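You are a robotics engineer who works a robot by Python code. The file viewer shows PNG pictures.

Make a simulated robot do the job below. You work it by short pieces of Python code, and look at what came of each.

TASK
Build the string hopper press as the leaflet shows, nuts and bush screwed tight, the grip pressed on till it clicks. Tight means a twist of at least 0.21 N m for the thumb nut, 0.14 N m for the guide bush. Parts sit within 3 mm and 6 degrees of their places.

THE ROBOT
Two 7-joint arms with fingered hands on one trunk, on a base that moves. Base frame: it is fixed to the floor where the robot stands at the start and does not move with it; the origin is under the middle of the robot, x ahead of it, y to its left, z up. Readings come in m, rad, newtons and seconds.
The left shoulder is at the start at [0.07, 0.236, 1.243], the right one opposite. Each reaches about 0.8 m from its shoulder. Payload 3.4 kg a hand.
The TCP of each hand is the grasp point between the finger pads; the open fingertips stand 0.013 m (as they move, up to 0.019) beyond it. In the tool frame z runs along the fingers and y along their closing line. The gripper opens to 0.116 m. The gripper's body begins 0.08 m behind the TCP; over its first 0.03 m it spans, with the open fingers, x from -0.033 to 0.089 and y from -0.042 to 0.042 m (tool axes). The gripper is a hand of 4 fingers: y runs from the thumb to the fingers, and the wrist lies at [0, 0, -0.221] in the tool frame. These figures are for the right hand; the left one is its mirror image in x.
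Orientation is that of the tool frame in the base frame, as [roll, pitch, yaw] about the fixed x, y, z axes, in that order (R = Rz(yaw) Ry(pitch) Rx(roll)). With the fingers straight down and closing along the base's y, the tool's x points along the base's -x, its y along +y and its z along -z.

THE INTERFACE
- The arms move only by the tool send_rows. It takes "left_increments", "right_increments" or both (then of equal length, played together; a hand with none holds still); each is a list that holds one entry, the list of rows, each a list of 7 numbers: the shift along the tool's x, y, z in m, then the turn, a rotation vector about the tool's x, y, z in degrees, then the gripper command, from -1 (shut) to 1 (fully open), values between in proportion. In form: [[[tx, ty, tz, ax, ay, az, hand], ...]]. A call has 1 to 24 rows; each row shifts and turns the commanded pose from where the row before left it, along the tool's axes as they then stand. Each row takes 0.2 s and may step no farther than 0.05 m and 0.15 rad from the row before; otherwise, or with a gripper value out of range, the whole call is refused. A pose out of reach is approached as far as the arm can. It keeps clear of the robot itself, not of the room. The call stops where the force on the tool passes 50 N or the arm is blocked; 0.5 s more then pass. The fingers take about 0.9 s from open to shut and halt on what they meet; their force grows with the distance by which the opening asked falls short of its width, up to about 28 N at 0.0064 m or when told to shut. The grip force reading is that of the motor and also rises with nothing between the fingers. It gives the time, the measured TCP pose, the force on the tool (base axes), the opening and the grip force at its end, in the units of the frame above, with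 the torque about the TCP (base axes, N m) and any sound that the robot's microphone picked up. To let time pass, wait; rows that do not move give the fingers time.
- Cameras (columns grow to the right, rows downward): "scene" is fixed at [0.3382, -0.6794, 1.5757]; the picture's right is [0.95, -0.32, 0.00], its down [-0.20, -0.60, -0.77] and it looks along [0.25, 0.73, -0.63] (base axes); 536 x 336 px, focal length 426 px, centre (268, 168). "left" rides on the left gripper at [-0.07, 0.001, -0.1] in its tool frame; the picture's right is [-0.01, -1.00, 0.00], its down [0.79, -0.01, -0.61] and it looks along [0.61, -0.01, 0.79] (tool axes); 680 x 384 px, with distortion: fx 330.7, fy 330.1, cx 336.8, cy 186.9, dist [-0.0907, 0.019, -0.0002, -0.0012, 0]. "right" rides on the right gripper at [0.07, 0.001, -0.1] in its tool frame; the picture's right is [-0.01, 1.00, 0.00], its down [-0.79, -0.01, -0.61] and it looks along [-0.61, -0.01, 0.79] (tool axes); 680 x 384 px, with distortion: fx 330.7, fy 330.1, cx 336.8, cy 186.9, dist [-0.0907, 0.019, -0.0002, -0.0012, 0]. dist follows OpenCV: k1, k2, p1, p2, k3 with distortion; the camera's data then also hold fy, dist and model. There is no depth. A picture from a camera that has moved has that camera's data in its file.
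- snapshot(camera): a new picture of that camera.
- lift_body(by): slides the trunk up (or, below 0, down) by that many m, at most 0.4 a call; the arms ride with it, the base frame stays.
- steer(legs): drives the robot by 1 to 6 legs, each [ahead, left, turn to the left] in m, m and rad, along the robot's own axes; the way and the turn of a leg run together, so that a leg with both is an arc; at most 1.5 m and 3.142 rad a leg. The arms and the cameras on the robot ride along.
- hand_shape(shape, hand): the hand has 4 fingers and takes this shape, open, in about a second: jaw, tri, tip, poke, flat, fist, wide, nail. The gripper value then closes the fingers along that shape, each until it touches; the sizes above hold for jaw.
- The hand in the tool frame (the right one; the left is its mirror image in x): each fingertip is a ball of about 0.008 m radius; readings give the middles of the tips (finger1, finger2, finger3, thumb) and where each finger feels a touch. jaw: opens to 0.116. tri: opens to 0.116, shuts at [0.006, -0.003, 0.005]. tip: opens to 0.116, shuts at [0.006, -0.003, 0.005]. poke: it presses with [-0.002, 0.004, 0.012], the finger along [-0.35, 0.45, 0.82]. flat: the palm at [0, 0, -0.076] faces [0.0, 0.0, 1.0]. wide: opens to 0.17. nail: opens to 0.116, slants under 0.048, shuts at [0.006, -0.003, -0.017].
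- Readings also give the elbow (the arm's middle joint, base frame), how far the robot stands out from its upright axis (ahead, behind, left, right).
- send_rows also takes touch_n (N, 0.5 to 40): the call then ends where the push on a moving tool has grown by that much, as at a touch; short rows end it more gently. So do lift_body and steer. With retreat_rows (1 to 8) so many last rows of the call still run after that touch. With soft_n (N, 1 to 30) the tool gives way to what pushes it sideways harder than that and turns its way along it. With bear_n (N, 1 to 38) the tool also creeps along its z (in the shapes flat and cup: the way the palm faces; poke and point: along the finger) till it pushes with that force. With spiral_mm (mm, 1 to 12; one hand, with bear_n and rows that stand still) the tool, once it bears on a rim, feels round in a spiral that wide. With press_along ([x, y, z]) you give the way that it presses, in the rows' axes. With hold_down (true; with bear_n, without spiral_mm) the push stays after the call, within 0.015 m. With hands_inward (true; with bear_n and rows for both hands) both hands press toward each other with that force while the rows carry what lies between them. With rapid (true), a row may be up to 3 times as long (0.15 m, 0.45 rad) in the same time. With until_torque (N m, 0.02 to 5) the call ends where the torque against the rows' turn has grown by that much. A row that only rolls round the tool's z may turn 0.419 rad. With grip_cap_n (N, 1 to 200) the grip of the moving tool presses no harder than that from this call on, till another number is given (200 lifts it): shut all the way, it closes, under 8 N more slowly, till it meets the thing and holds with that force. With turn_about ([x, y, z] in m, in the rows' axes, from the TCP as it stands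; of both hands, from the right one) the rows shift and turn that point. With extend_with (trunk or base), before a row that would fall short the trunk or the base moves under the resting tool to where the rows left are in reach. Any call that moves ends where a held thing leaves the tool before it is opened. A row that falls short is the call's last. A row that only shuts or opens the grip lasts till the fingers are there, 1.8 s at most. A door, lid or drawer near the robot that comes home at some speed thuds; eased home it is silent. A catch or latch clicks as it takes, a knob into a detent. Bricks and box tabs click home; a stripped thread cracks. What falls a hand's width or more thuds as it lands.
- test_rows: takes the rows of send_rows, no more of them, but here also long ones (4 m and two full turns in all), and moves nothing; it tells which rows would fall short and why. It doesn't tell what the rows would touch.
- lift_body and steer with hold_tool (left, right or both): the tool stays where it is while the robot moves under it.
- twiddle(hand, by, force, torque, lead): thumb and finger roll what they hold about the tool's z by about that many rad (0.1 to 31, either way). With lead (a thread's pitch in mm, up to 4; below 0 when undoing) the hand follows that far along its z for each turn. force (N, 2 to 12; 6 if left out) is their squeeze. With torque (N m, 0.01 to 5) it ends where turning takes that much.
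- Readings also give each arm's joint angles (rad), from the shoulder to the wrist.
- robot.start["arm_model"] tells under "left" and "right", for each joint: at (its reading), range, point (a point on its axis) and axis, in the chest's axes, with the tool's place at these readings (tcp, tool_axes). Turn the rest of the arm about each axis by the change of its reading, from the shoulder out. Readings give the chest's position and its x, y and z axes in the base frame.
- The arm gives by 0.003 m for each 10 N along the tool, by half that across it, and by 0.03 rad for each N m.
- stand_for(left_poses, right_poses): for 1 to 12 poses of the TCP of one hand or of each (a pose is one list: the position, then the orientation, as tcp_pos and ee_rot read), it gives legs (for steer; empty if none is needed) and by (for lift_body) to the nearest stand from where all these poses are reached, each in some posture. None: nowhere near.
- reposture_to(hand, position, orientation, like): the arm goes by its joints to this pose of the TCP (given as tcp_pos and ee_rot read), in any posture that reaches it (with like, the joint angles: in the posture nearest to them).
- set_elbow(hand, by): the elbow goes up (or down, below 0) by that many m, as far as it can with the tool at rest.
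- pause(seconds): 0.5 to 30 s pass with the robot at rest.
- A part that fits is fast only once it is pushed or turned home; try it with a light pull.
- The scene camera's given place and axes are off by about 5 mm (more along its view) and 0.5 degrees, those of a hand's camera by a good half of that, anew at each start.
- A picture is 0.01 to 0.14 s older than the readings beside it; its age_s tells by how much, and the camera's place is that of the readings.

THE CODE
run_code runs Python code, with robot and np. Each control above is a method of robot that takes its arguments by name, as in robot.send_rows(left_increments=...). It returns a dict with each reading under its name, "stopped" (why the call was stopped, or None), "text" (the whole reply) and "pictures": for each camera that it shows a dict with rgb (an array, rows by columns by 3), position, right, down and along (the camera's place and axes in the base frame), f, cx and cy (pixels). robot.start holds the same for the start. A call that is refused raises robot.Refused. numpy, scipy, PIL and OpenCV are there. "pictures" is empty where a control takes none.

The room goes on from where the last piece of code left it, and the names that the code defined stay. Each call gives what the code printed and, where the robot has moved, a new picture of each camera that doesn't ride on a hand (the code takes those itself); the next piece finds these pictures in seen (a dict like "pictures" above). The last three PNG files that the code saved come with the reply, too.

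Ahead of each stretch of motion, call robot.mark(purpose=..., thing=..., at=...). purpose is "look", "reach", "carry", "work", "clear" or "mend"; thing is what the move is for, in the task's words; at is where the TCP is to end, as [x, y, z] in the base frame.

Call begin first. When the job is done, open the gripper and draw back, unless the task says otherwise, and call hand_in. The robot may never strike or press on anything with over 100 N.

Request:
begin()

```text
The code runs in /workdir/runs/start0.
time: 0.0
left_tcp_pos: [0.4677, 0.1627, 1.13]
left_ee_rot: [-3.141, -0.001, 3.142]
left_force: [-0.1, -0.2, 0.0]
left_moment: [0.0, 0.01, -0.03]
left_finger_gap: 0.1159
left_grasp_force: 0.1
left_shape: jaw
left_fingertips: [[-0.0185, 0.0658, 0.0042], [0.0191, 0.0653, 0.0052], [0.0191, -0.0665, 0.0046], [-0.0189, -0.0666, 0.0058]]
left_joint angles: [1.51, 0.698, -1.162, 1.742, -1.555, 1.941, -0.534]
left_elbow: [0.2963, 0.393, 1.242]
right_tcp_pos: [0.3695, -0.1819, 1.1693]
right_ee_rot: [3.141, -0.001, 3.141]
right_force: [0.7, -0.1, 0.0]
right_moment: [-0.02, -0.01, -0.01]
right_finger_gap: 0.1158
right_grasp_force: 0.0
right_shape: jaw
right_fingertips: [[0.0187, 0.0651, 0.005], [-0.0195, 0.0662, 0.0042], [-0.0182, -0.0662, 0.0057], [0.0193, -0.0663, 0.0041]]
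right_joint angles: [-0.23, 2.52, 0.581, 2.115, -0.681, 1.257, 2.37]
right_elbow: [0.1441, -0.3805, 1.4637]
trunk travel left (down, up): [-0.75, 0.19]
robot x, y, heading: [-0.0, 0.0032, 0.005]
stands out: [0.564, 0.263, 0.465, 0.456]
chest position: [0.0036, 0.0001, 1.2437]
chest axes: [[1.0, 0.0, -0.0025], [0.0, 1.0, 0.0], [0.0025, 0.0, 1.0]]
at 0 s; pictures: scene
```

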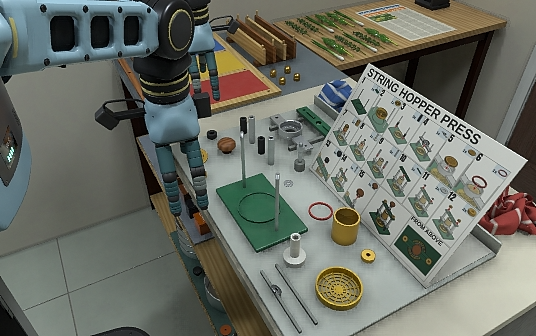

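```python
from PIL import Image
import cv2, json
print(robot.start.keys())
print({k:v for k,v in robot.start.items() if k not in('pictures','text')})
P={}
for c in ['scene','left','right']:
    r=robot.snapshot(camera=c)
    p=r['pictures'][c]; P[c]=p
    print(c,{k:v for k,v in p.items() if k!='rgb'})
    im=Image.fromarray(p['rgb']); s=3 if c=='scene' else 2
    im.resize((im.width*s,im.height*s),Image.LANCZOS).save(c+'.png')
```

```text
dict_keys(['stopped', 'text', 'time', 'left_tcp_pos', 'left_ee_rot', 'left_force', 'left_moment', 'left_finger_gap', 'left_grasp_force', 'left_shape', 'left_fingertips', 'left_joint angles', 'left_elbow', 'right_tcp_pos', 'right_ee_rot', 'right_force', 'right_moment', 'right_finger_gap', 'right_grasp_force', 'right_shape', 'right_fingertips', 'right_joint angles', 'right_elbow', 'trunk travel left (down, up)', 'robot x, y, heading', 'stands out', 'chest position', 'chest axes', 'pictures', 'arm_model'])
{'stopped': None, 'time': 0.0, 'left_tcp_pos': [0.4677, 0.1627, 1.13], 'left_ee_rot': [-3.141, -0.001, 3.142], 'left_force': [-0.1, -0.2, 0.0], 'left_moment': [0.0, 0.01, -0.03], 'left_finger_gap': 0.1159, 'left_grasp_force': 0.1, 'left_shape': 'jaw', 'left_fingertips': [[-0.0185, 0.0658, 0.0042], [0.0191, 0.0653, 0.0052], [0.0191, -0.0665, 0.0046], [-0.0189, -0.0666, 0.0058]], 'left_joint angles': [1.51, 0.698, -1.162, 1.742, -1.555, 1.941, -0.534], 'left_elbow': [0.2963, 0.393, 1.242], 'right_tcp_pos': [0.3695, -0.1819, 1.1693], 'right_ee_rot': [3.141, -0.001, 3.141], 'right_force': [0.7, -0.1, 0.0], 'right_moment': [-0.02, -0.01, -0.01], 'right_finger_gap': 0.1158, 'right_grasp_force': 0.0, 'right_shape': 'jaw', 'right_fingertips': [[0.0187, 0.0651, 0.005], [-0.0195, 0.0662, 0.0042], [-0.0182, -0.0662, 0.0057], [0.0193, -0.0663, 0.0041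]], 'right_joint angles': [-0.23, 2.52, 0.581, 2.115, -0.681, 1.257, 2.37], 'right_elbow': [0.1441, -0.3805, 1.4637], 'trunk travel left (down, up)': [-0.75, 0.19], 'robot x, y, heading': [-0.0, 0.0032, 0.005], 'stands out': [0.564, 0.263, 0.465, 0.456], 'chest position': [0.0036, 0.0001, 1.2437], 'chest axes': [[1.0, 0.0, -0.0025], [0.0, 1.0, 0.0], [0.0025, 0.0, 1.0]], 'arm_model': {'left': {'at': [1.51006, 0.69883, -1.16309, 1.74271, -1.55561, 1.94098, -0.53407], 'range': [[-1.15192, 2.96706], [-0.40143, 2.56563], [-2.56563, 2.56563], [0.03491, 2.51327], [-2.86234, 2.86234], [-2.00713, 2.00713], [-3.00197, 3.00197]], 'point': [[0.0669, 0.1692, 0.0003], [0.0669, 0.2361, 0.0003], [0.1296, 0.2889, -0.0034], [0.2935, 0.3919, -0.0016], [0.364, 0.3287, 0.0342], [0.4616, 0.1631, 0.1093], [0.4619, 0.1631, 0.0543]], 'axis': [[0.0, -1.0, 0.0], [0.0583, 0.0, 0.9983], [-0.7643, -0.6433, 0.0446], [0.2011, -0.3036, -0.9313], [-0.4729, 0.8025, -0.3637], [0.8608, 0.5089, 0.0036], [-0.0042, -0.0001, 1.0]], 'slides': [False, False, False, False, False, False, False], 'tcp': [0.4626, 0.1631, -0.1121], 'tool_axes': [[-1.0, 0.0001, -0.0042], [0.0001, 1.0, 0.0001], [0.0042, 0.0001, -1.0]]}, 'right': {'at': [-0.23021, 2.52095, 0.58067, 2.11464, -0.68068, 1.25699, 2.37103], 'range': [[-1.15192, 2.96706], [-0.40143, 2.56563], [-2.56563, 2.56563], [0.03491, 2.51327], [-2.86234, 2.86234], [-2.00713, 2.00713], [-3.00197, 3.00197]], 'point': [[0.0669, -0.1692, 0.0003], [0.0669, -0.2361, 0.0003], [0.082, -0.2838, 0.0653], [0.1426, -0.3823, 0.2205], [0.2247, -0.3237, 0.2121], [0.3616, -0.1827, 0.149], [0.3618, -0.1827, 0.094]], 'axis': [[0.0, -1.0, 0.0], [-0.9742, 0.0, 0.2258], [0.1837, -0.5816, 0.7925], [-0.4247, 0.6801, 0.5976], [0.6636, 0.6828, -0.3055], [-0.7176, 0.6964, -0.0022], [0.0039, 0.0009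, -1.0]], 'slides': [False, False, False, False, False, False, False], 'tcp': [0.3625, -0.1825, -0.0724], 'tool_axes': [[-1.0, -0.0002, -0.0039], [-0.0002, 1.0, 0.0009], [0.0039, 0.0009, -1.0]]}}}
scene {'position': array([ 0.3382, -0.6794,  1.5757]), 'right': array([ 0.947 , -0.3212,  0.    ]), 'down': array([-0.2031, -0.5987, -0.7748]), 'along': array([ 0.2489,  0.7337, -0.6322]), 'f': 426.1, 'cx': 268.0, 'cy': 168.0, 'age_s': 0.033}
left {'position': array([0.5372, 0.165 , 1.2293]), 'right': array([ 9.7e-03, -1.0e+00, -3.0e-04]), 'down': array([-0.7946, -0.0079,  0.6072]), 'along': array([-0.6072, -0.0056, -0.7946]), 'f': 330.7, 'cx': 336.8, 'cy': 186.9, 'fy': 330.1, 'dist': array([-0.0907,  0.019 , -0.0002, -0.0012,  0.    ]), 'model': 'radial', 'age_s': 0.022}
right {'position': array([ 0.2987, -0.1809,  1.2685]), 'right': array([0.0082, 1.    , 0.0027]), 'down': array([ 0.7954, -0.0082,  0.6061]), 'along': array([ 0.6061, -0.0029, -0.7954]), 'f': 330.7, 'cx': 336.8, 'cy': 186.9, 'fy': 330.1, 'dist': array([-0.0907,  0.019 , -0.0002, -0.0012,  0.    ]), 'model': 'radial', 'age_s': 0.034}
at 0 s; pictures: scene.png, left.png, right.png
```

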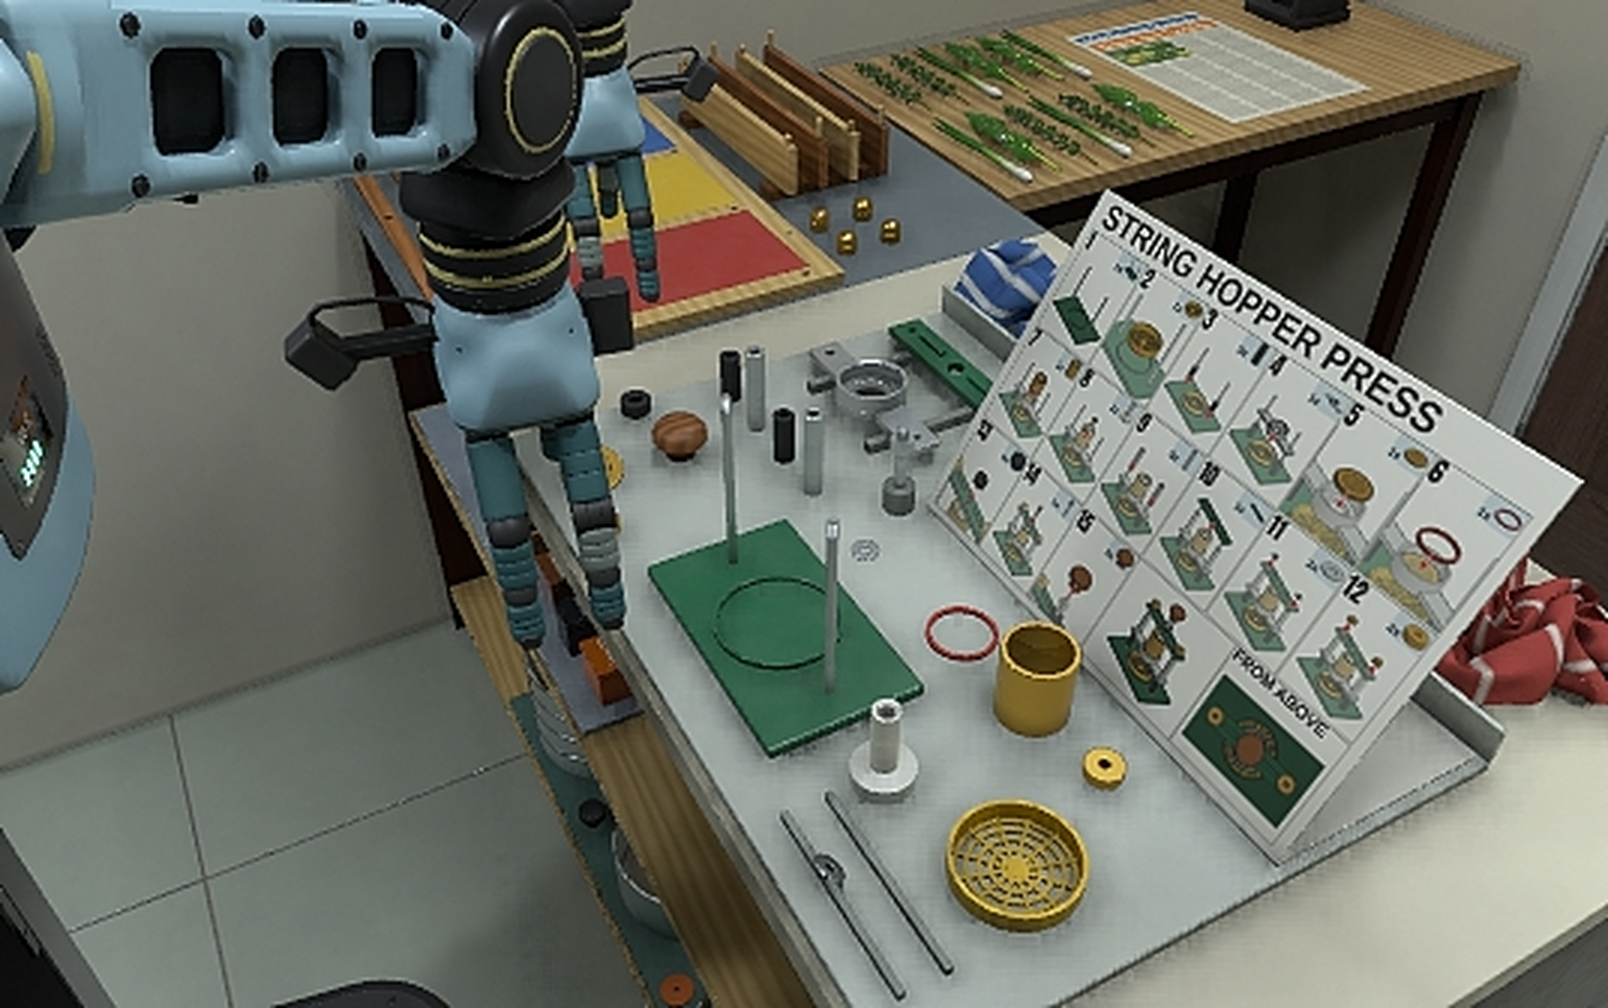

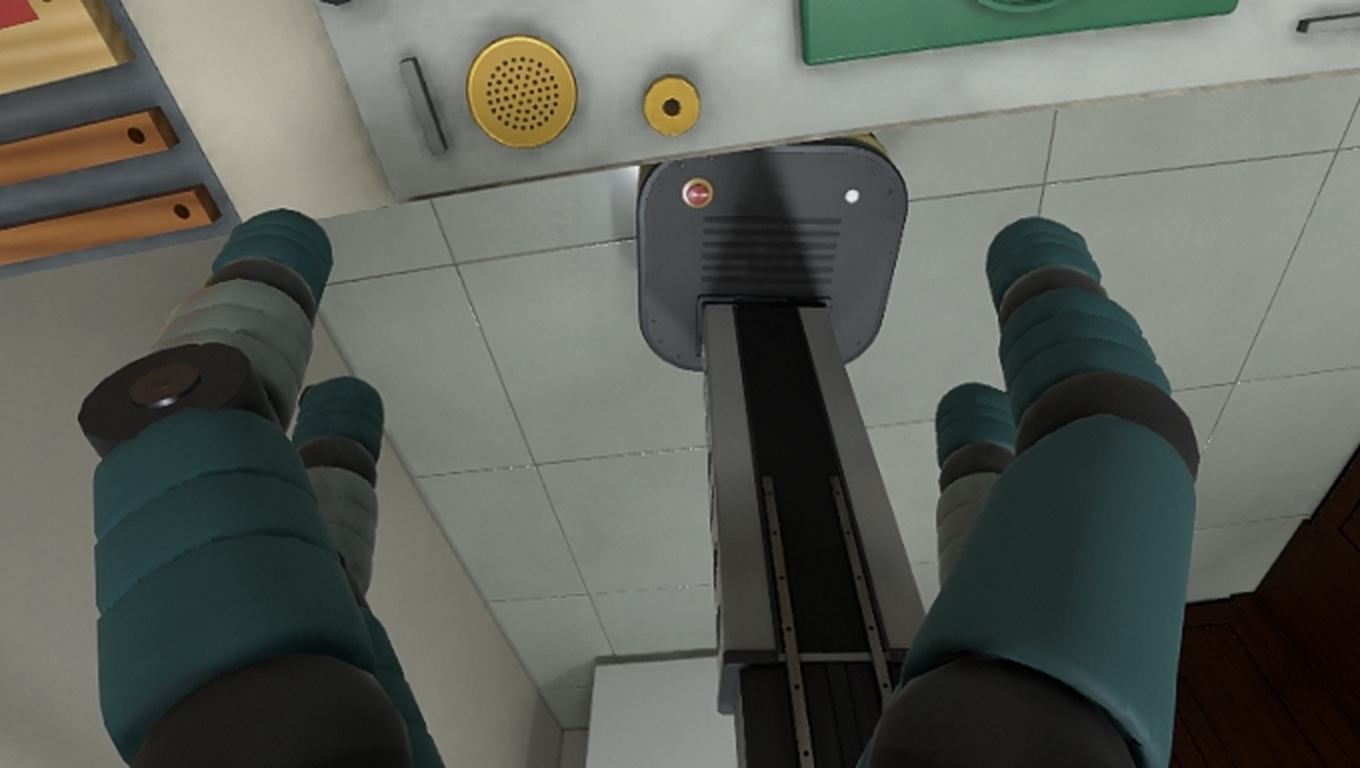

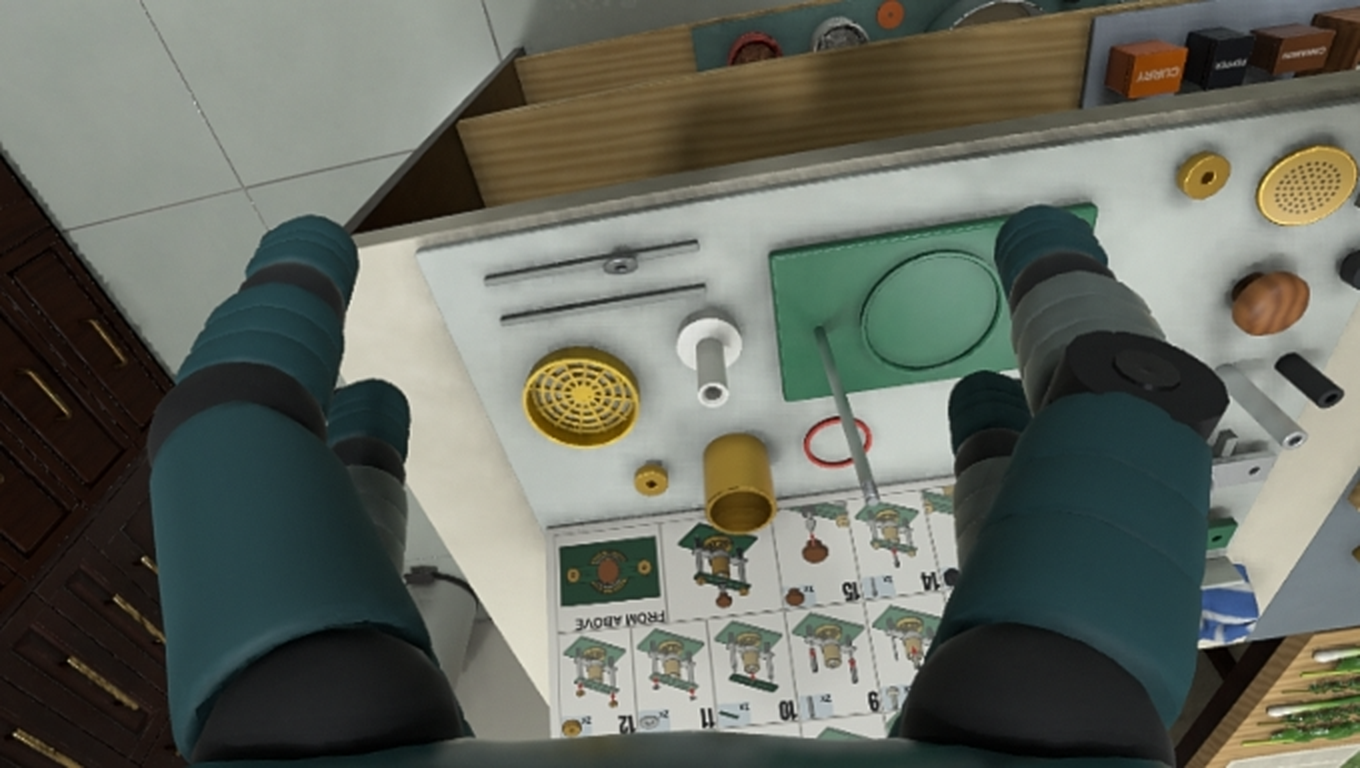

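```python
from scipy.spatial.transform import Rotation as Rot
def snap(c,n=1):
    acc=None
    for i in range(n):
        r=robot.snapshot(camera=c); p=r['pictures'][c]
        acc=p['rgb'].astype(np.float32) if acc is None else acc+p['rgb']
    p=dict(p); p['rgb']=np.clip(acc/n,0,255).astype(np.uint8); p['acc']=acc/n
    return p
S0=snap('scene',8); R0=snap('right',8); L0=snap('left',4)
src=np.float32([[1108,191],[1584,482],[1279,862],[929,510]])/3-1/3
dst=np.float32([[0,0],[1600,0],[1600,1150],[0,1150]])
H=cv2.getPerspectiveTransform(src,dst)
cv2.imwrite('leaf.png',cv2.warpPerspective(S0['rgb'],H,(1600,1150),flags=cv2.INTER_CUBIC)[...,::-1])
def crop(p,box,s,name,rot=False):
    im=Image.fromarray(p['rgb']).crop(box)
    im=im.resize((int(im.width*s),int(im.height*s)),Image.BICUBIC)
    if rot: im=im.rotate(180)
    im.save(name)
crop(S0,(190,90,400,336),6,'a.png')
crop(R0,(220,60,680,384),3.5,'b.png',True)
```

```text
at 0 s; pictures: leaf.png, a.png, b.png
```

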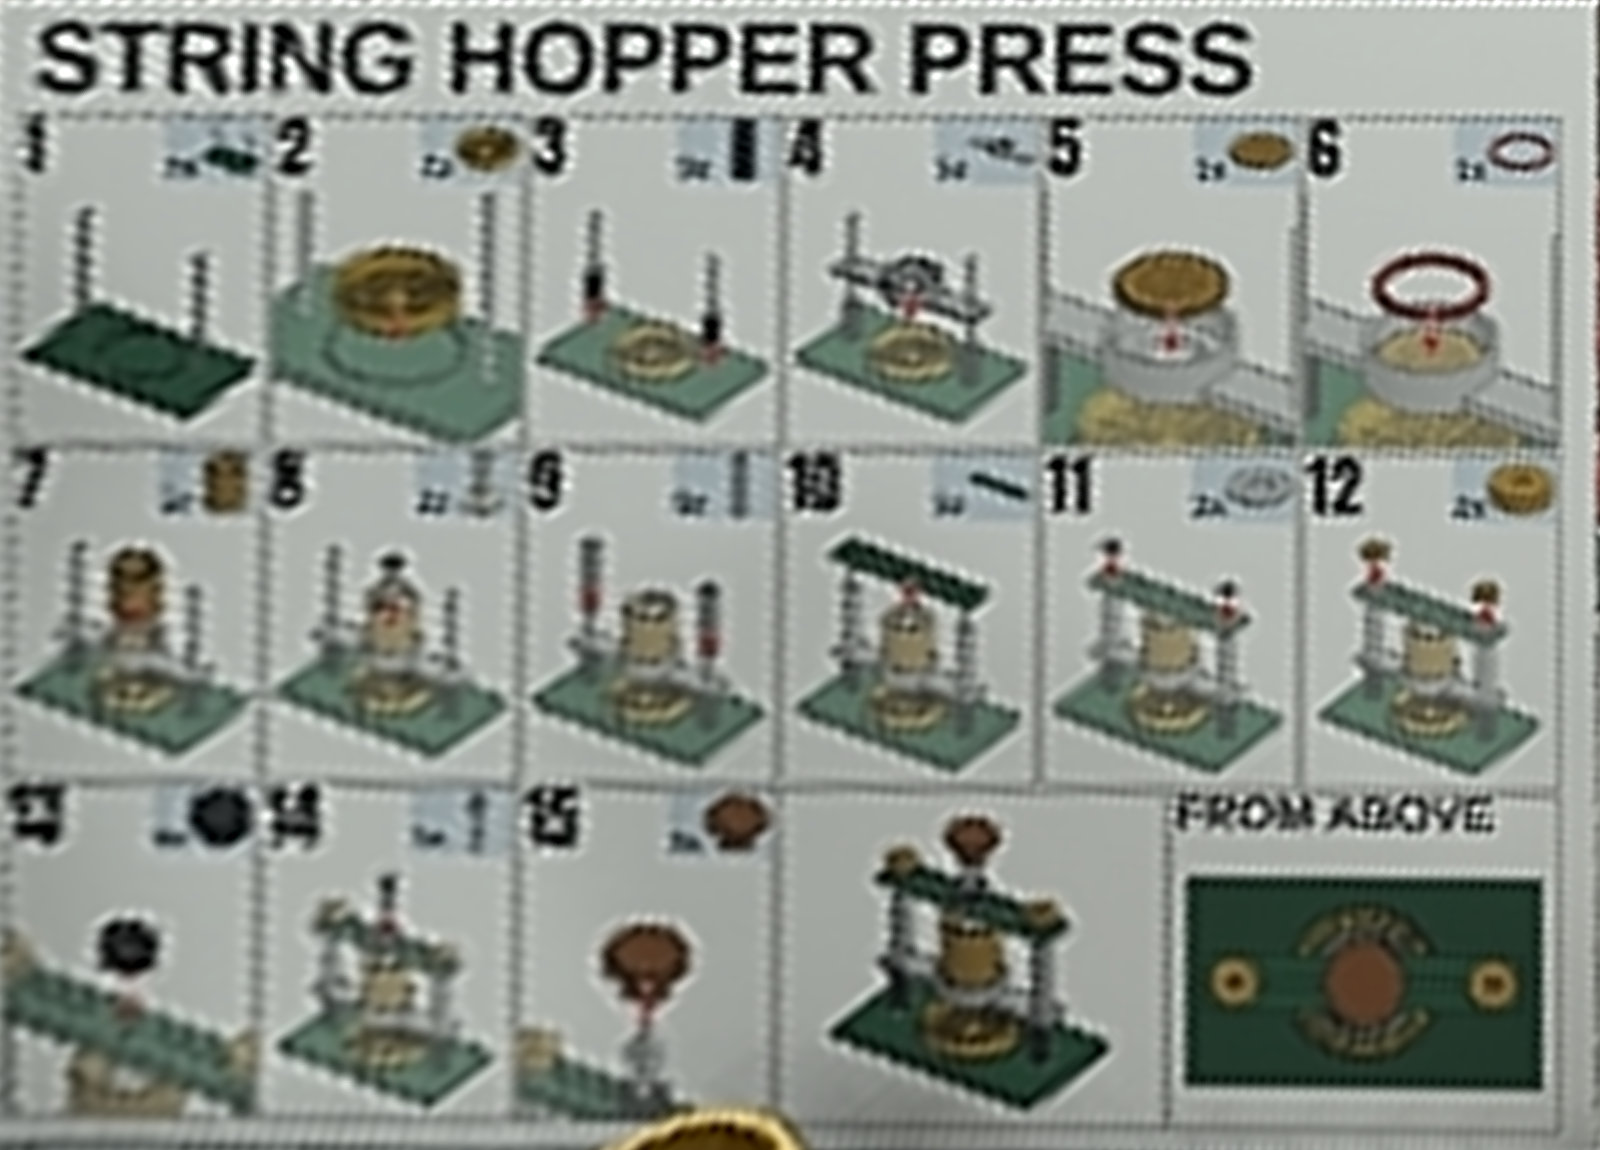

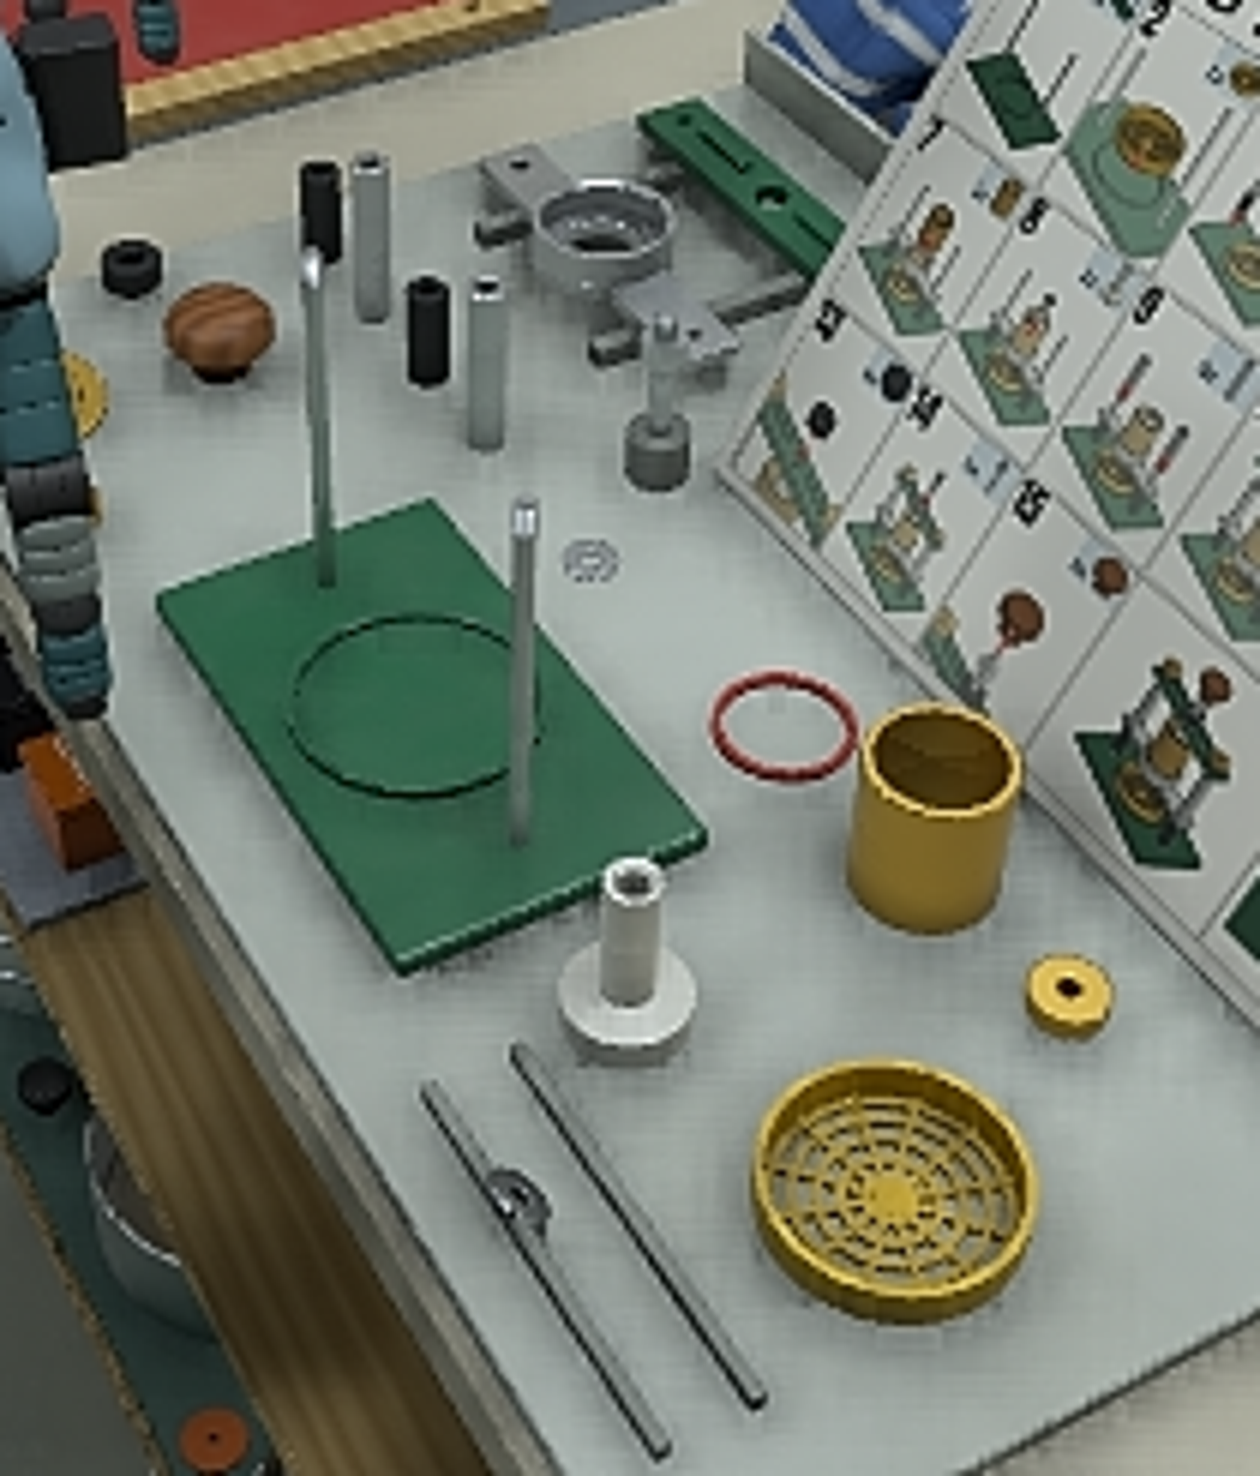

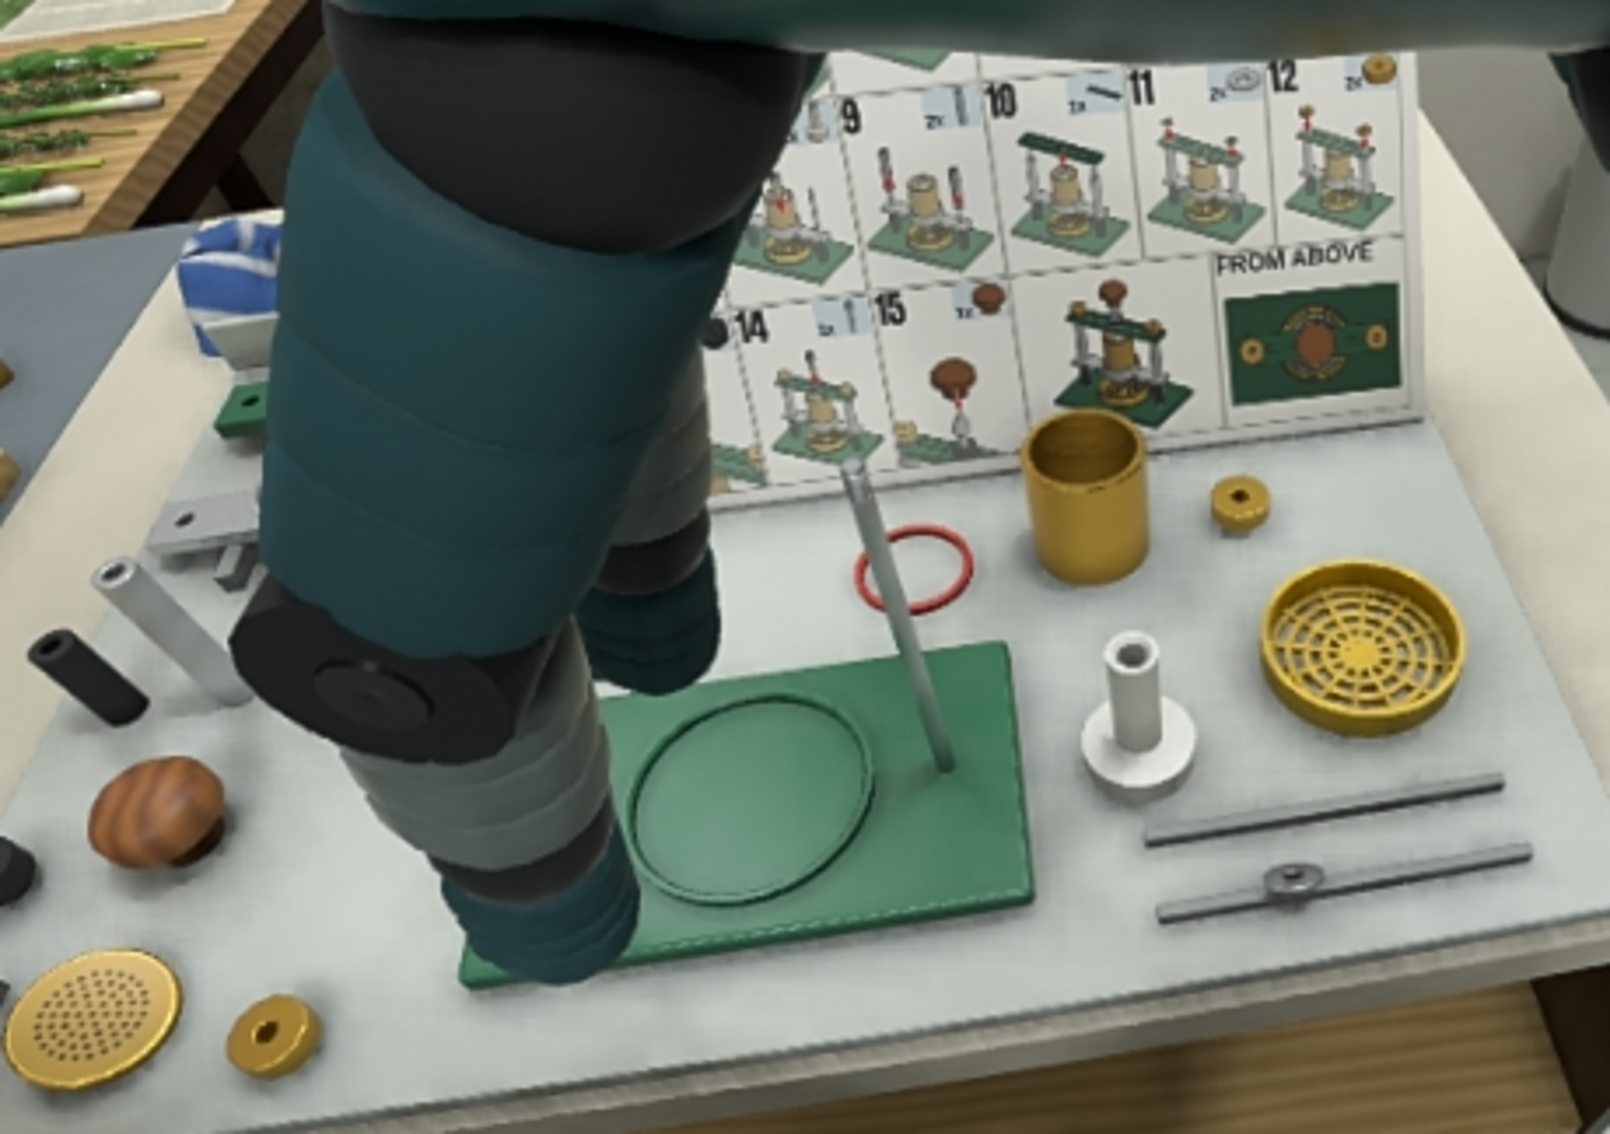

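```python
def Kof(p):
    return np.array([[p['f'],0,p['cx']],[0,p.get('fy',p['f']),p['cy']],[0,0,1.]])
def Dof(p): return np.array(p.get('dist',np.zeros(5)),float)
def Rc(p):
    M=np.stack([p['right'],p['down'],p['along']],1); U,_,V=np.linalg.svd(M); return U@V
def ray(p,uv):
    n=cv2.undistortPointsIter(np.array([[uv]],float),Kof(p),Dof(p),None,None,(3,50,1e-9))[0,0]
    d=Rc(p)@np.array([n[0],n[1],1.]); return np.array(p['position'],float),d/np.linalg.norm(d)
def onz(p,uv,z):
    o,d=ray(p,uv); return o+d*(z-o[2])/d[2]
def proj(p,X):
    X=np.atleast_2d(X); Y=(X-p['position'])@Rc(p)
    x=Y[:,0]/Y[:,2]; y=Y[:,1]/Y[:,2]; k1,k2,p1,p2,k3=Dof(p); r2=x*x+y*y
    f=1+k1*r2+k2*r2*r2
    xd=x*f+2*p1*x*y+p2*(r2+2*x*x); yd=y*f+p1*(r2+2*y*y)+2*p2*x*y
    K=Kof(p); return np.stack([K[0,0]*xd+K[0,2],K[1,1]*yd+K[1,2]],1)
def tri(*obs):
    A=np.zeros((3,3));b=np.zeros(3);rs=[]
    for p,uv in obs:
        o,d=ray(p,uv);M=np.eye(3)-np.outer(d,d);A+=M;b+=M@o;rs.append((o,M))
    X=np.linalg.solve(A,b); return X,[round(1000*np.linalg.norm(M@(X-o)),1) for o,M in rs]
np.set_printoptions(precision=4,suppress=True,linewidth=160)
sa=lambda x,y:(190+x/6-.5,90+y/6-.5)
rb=lambda x,y:(680-x/3.5-.5,384-y/3.5-.5)
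pts={'base FR':((402,963),(1031,893)),'base BR':((706,832),(1005,645)),'base FL':((158,598),(462,972)),
'postR bot':((519,843),(945,768)),'postR top':((526,499),(853,465)),'piston top':((633,879),(1132,652)),'barrel top':((941,757),(1084,450)),
'nutR':((1069,988),(1240,495)),'mat c':((897,1195),(1357,653)),'ring':((785,727),(914,568)),'washer1':((517,1197),(1293,877)),
'blk1':((320,168),(52,645)),'long1':((370,160),(116,572)),'cradle hole':((520,164),(184,519)),'bar hole':((685,120),(250,401)),'knob':((219,325),(157,812)),
'rail1a':((428,1087),(1160,912)),'rail1b':((662,1448),(1529,851)),'rail2a':((518,1049),(1147,836)),'rail2b':((757,1401),(1502,781))}
for k,(a,b) in pts.items(): print(k,*tri((S0,sa(*a)),(R0,rb(*b))))
print('nutL',tri((L0,(671/2-.5,106/2-.5)),(R0,rb(266,1031))))
print('disc',tri((L0,(522/2-.5,92/2-.5)),(R0,rb(94,1017))))
print('FL',tri((L0,(806/2-.5,60/2-.5)),(R0,rb(462,972))))
crop(S0,(190,95,350,200),10,'a.png')
crop(R0,(230,100,400,230),9,'b.png',True)
crop(L0,(140,0,420,110),5,'c.png',True)
```

```text
base FR [ 0.5027 -0.1173  0.8746] [np.float64(0.9), np.float64(0.9)]
base BR [ 0.6269 -0.0951  0.8739] [np.float64(2.2), np.float64(2.2)]
base FL [0.4656 0.0916 0.88  ] [np.float64(0.1), np.float64(0.1)]
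postR bot [ 0.5605 -0.0771  0.874 ] [np.float64(1.2), np.float64(1.2)]
postR top [ 0.5607 -0.0779  1.0387] [np.float64(1.7), np.float64(1.7)]
piston top [ 0.5715 -0.1566  0.9348] [np.float64(1.2), np.float64(1.2)]
barrel top [ 0.6993 -0.1303  0.9234] [np.float64(2.2), np.float64(2.2)]
nutR [ 0.7186 -0.2029  0.8753] [np.float64(0.8), np.float64(0.8)]
mat c [ 0.6289 -0.2532  0.863 ] [np.float64(1.6), np.float64(1.6)]
ring [ 0.683  -0.0445  0.8638] [np.float64(1.3), np.float64(1.3)]
washer1 [ 0.5104 -0.2176  0.8701] [np.float64(0.2), np.float64(0.2)]
blk1 [0.6038 0.3285 0.9103] [np.float64(3.5), np.float64(3.5)]
long1 [0.6129 0.2733 0.9462] [np.float64(3.3), np.float64(3.3)]
cradle hole [0.7119 0.3455 0.8812] [np.float64(2.7), np.float64(2.7)]
bar hole [0.8066 0.3578 0.8817] [np.float64(2.3), np.float64(2.3)]
knob [0.532  0.2514 0.8876] [np.float64(3.1), np.float64(3.1)]
rail1a [ 0.4966 -0.1663  0.8691] [np.float64(0.4), np.float64(0.4)]
rail1b [ 0.5226 -0.3123  0.8667] [np.float64(0.4), np.float64(0.4)]
rail2a [ 0.5307 -0.1607  0.8682] [np.float64(0.6), np.float64(0.6)]
rail2b [ 0.5559 -0.307   0.8662] [np.float64(0.3), np.float64(0.3)]
nutL (array([0.4429, 0.1656, 0.8736]), [np.float64(0.6), np.float64(0.6)])
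disc (array([0.4484, 0.244 , 0.8691]), [np.float64(0.2), np.float64(0.2)])
FL (array([0.4674, 0.0971, 0.8731]), [np.float64(1.3), np.float64(1.3)])
at 0 s; pictures: a.png, b.png, c.png
```

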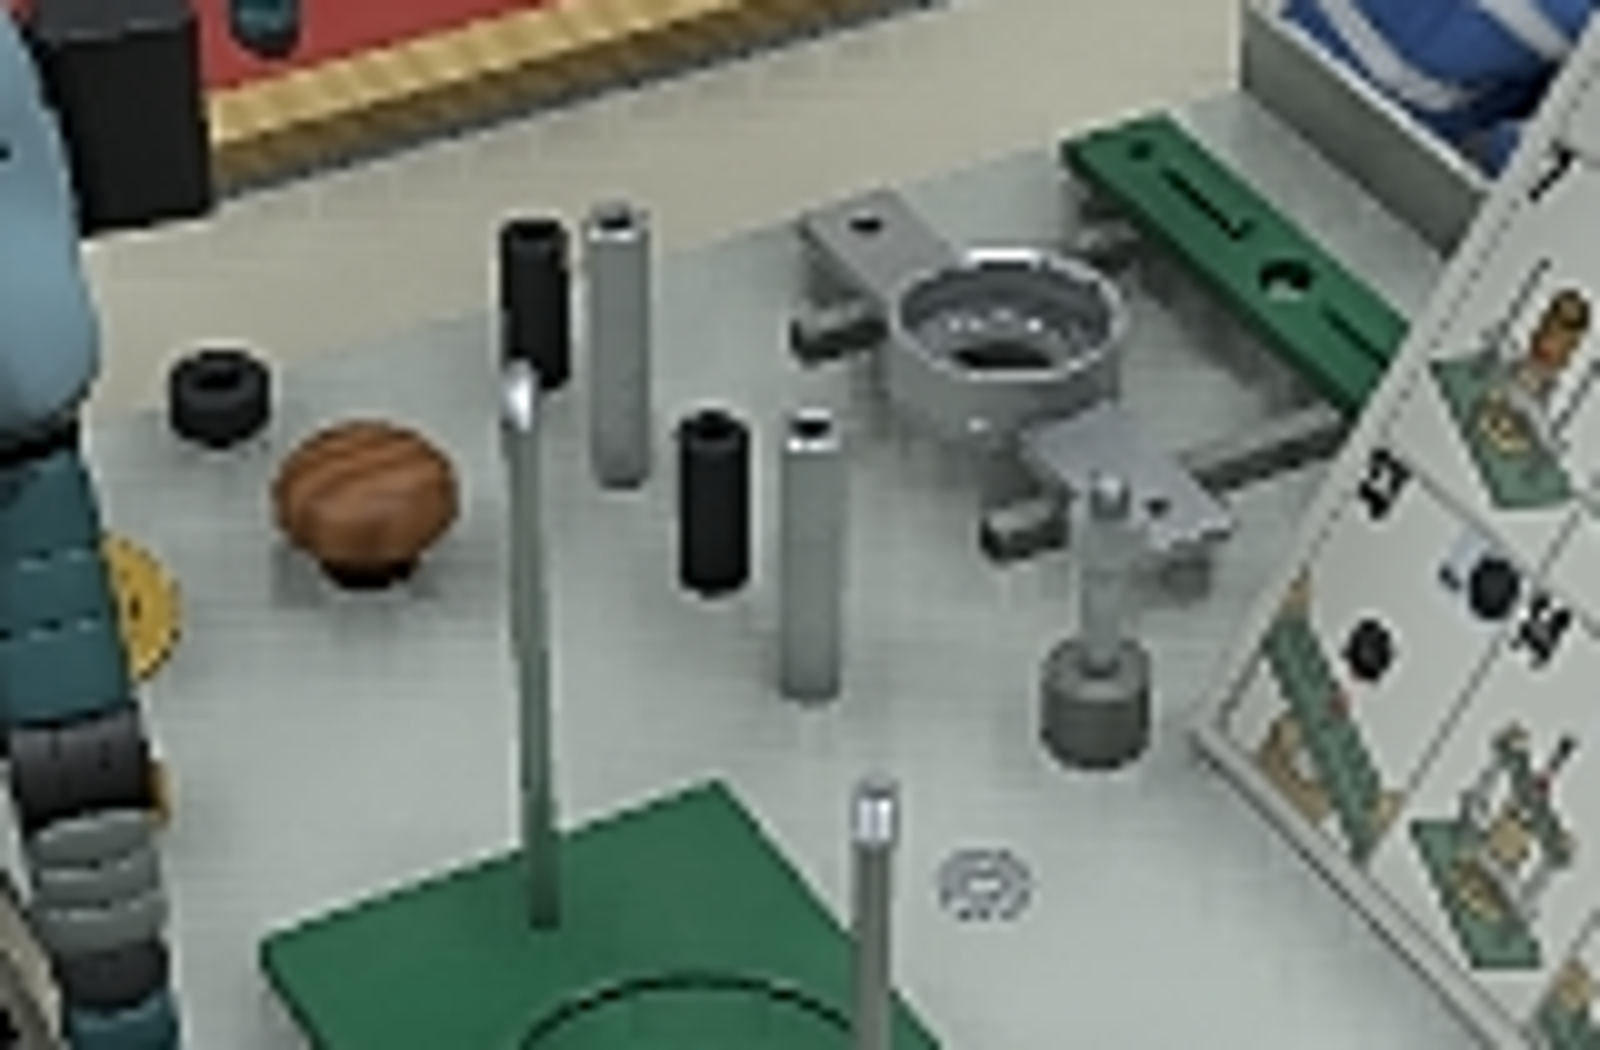

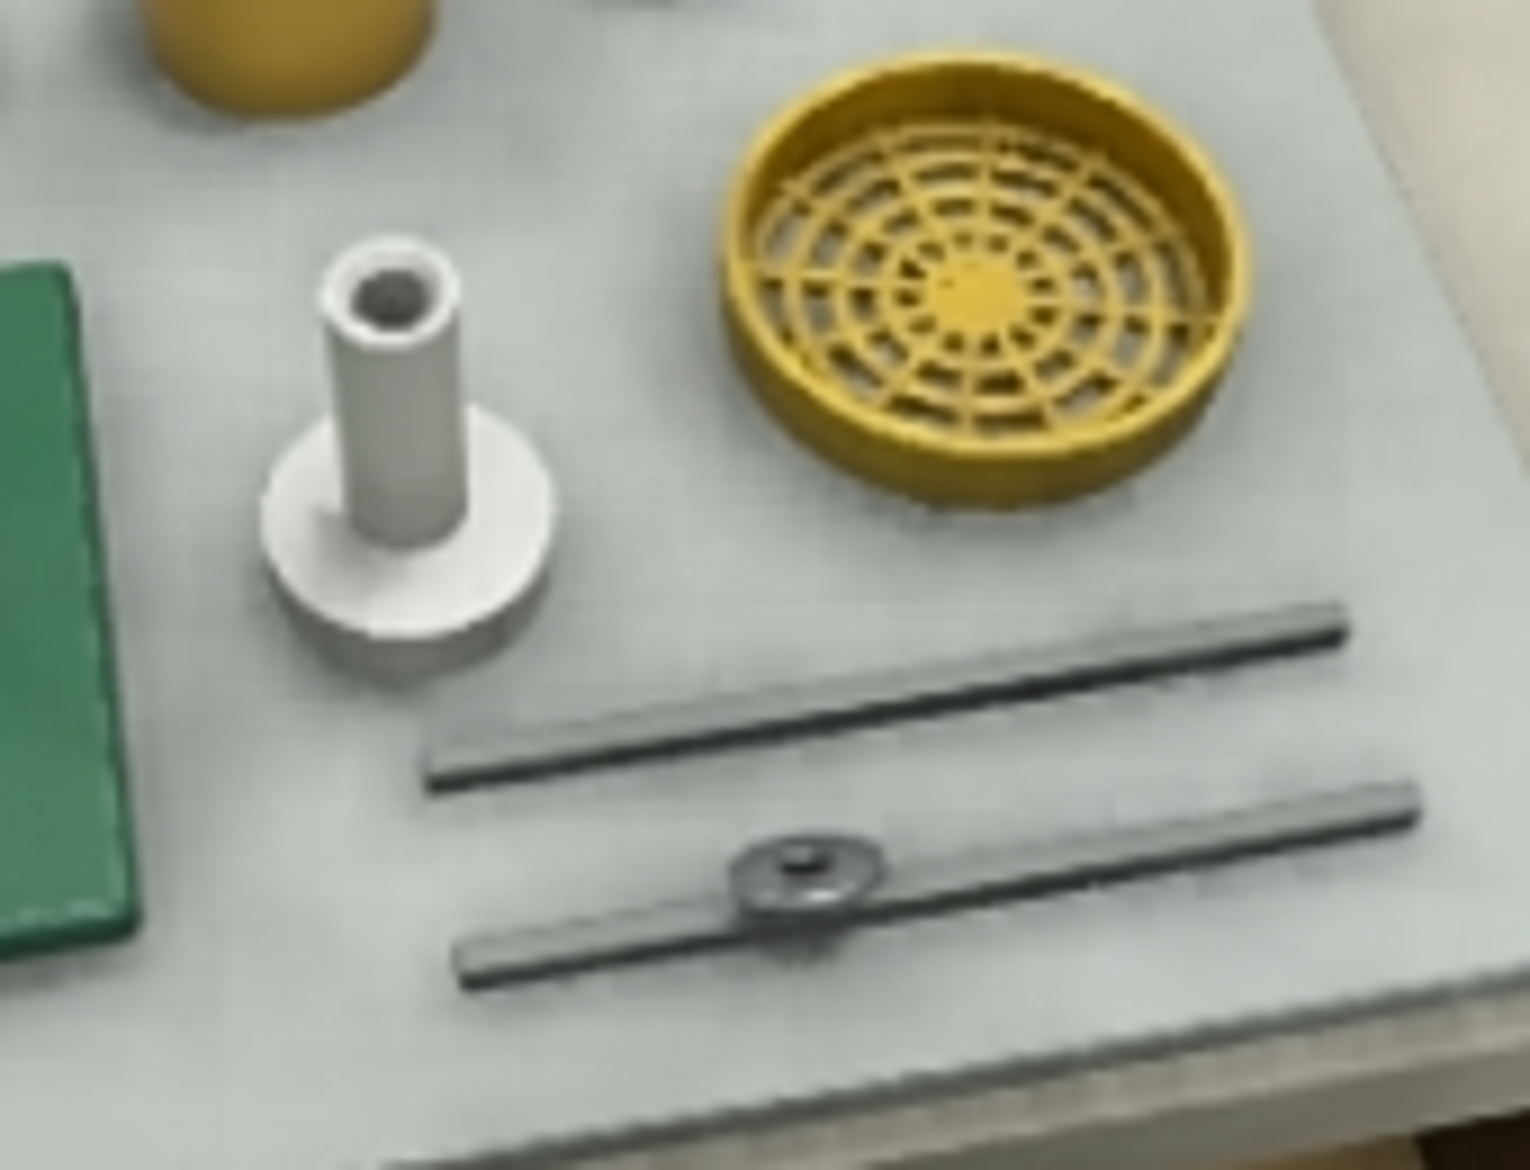

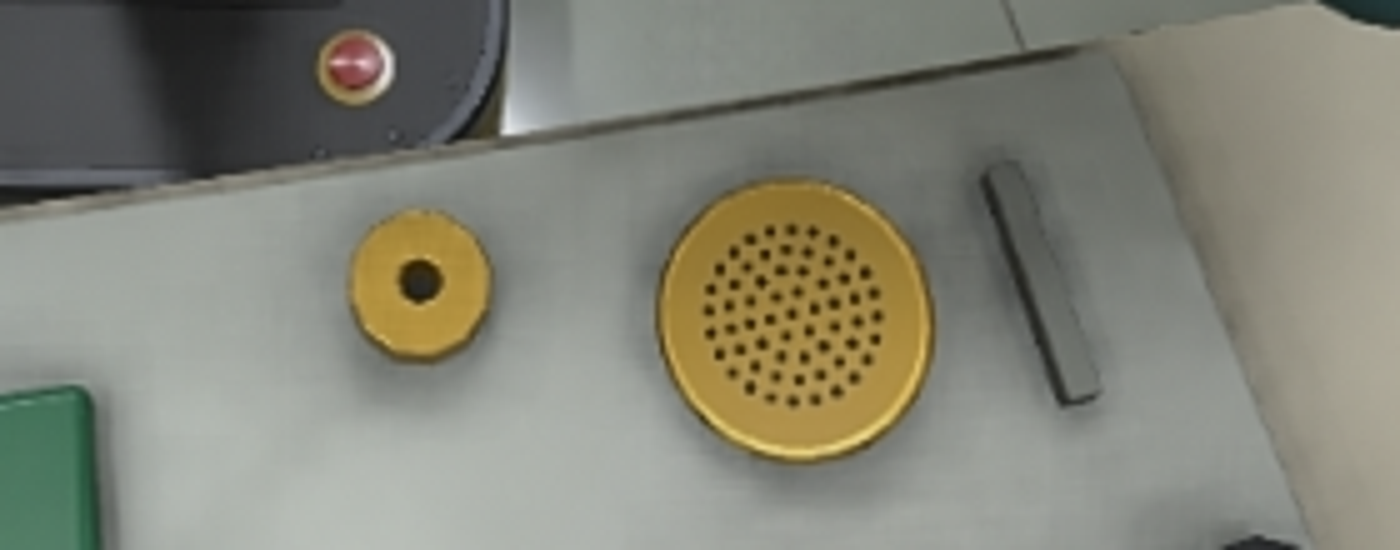

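```python
print('postL bot',onz(S0,sa(326,582),0.874),'postR',onz(S0,sa(519,843),0.874))
s2=lambda x,y:(190+x/10-.5,95+y/10-.5)
for k,uv,z in [('bush',(219,375),.88),('blk2 bot',(714,575),.862),('long2 bot',(810,680),.862),('blk1 bot',(536,372),.862),('long1 bot',(620,470),.862),('rodholder',(1097,735),.862),('washer2',(985,885),.863),('cradle holeL',(866,225),.881),('cradle holeR',(1158,507),.881),('cup',(1008,312),.89),('bar L',(1141,150),.8817),('bar c',(1286,273),.8817)]:
    print(k,onz(S0,s2(*uv),z))
for k,uv in dict(TL=(1108,191),TR=(1584,482),BR=(1279,862),BL=(929,510)).items():
    print(k,onz(S0,(uv[0]/3,uv[1]/3),0.862))
r2=lambda x,y:(400-x/9-.5,230-y/9-.5)
for uv in [(720,260),(1250,245),(985,50),(985,455)]: print(onz(R0,r2(*uv),0.879))
crop(S0,(80,0,260,230),6,'a.png')
print(proj(S0,np.array([[0.3695,-0.1819,1.1693+d] for d in (0,.08,.1,.15,.221)])))
```

```text
postL bot [0.5346 0.0856 0.874 ] postR [ 0.5616 -0.076   0.874 ]
bush [0.5104 0.3357 0.88  ]
blk2 bot [0.6231 0.2218 0.862 ]
long2 bot [0.6331 0.1689 0.862 ]
blk1 bot [0.604  0.3334 0.862 ]
long1 bot [0.613  0.2779 0.862 ]
rodholder [0.6974 0.1223 0.862 ]
washer2 [0.6475 0.0745 0.863 ]
cradle holeL [0.7132 0.3499 0.881 ]
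cradle holeR [0.7411 0.188  0.881 ]
cup [0.7316 0.2793 0.89  ]
bar L [0.8079 0.362  0.8817]
bar c [0.8221 0.2838 0.8817]
TL [1.1831 0.6173 0.862 ]
TR [ 1.2956 -0.0474  0.862 ]
BR [ 0.7953 -0.304   0.862 ]
BL [0.7204 0.1058 0.862 ]
[ 0.6216 -0.209   0.879 ]
[ 0.6241 -0.2999  0.879 ]
[ 0.6704 -0.2588  0.879 ]
[ 0.5802 -0.2502  0.879 ]
[[179.9244 175.2146]
 [172.2332 130.2433]
 [170.0958 117.7459]
 [164.3103  83.9174]
 [154.8124  28.3821]]
at 0 s; pictures: a.png
```

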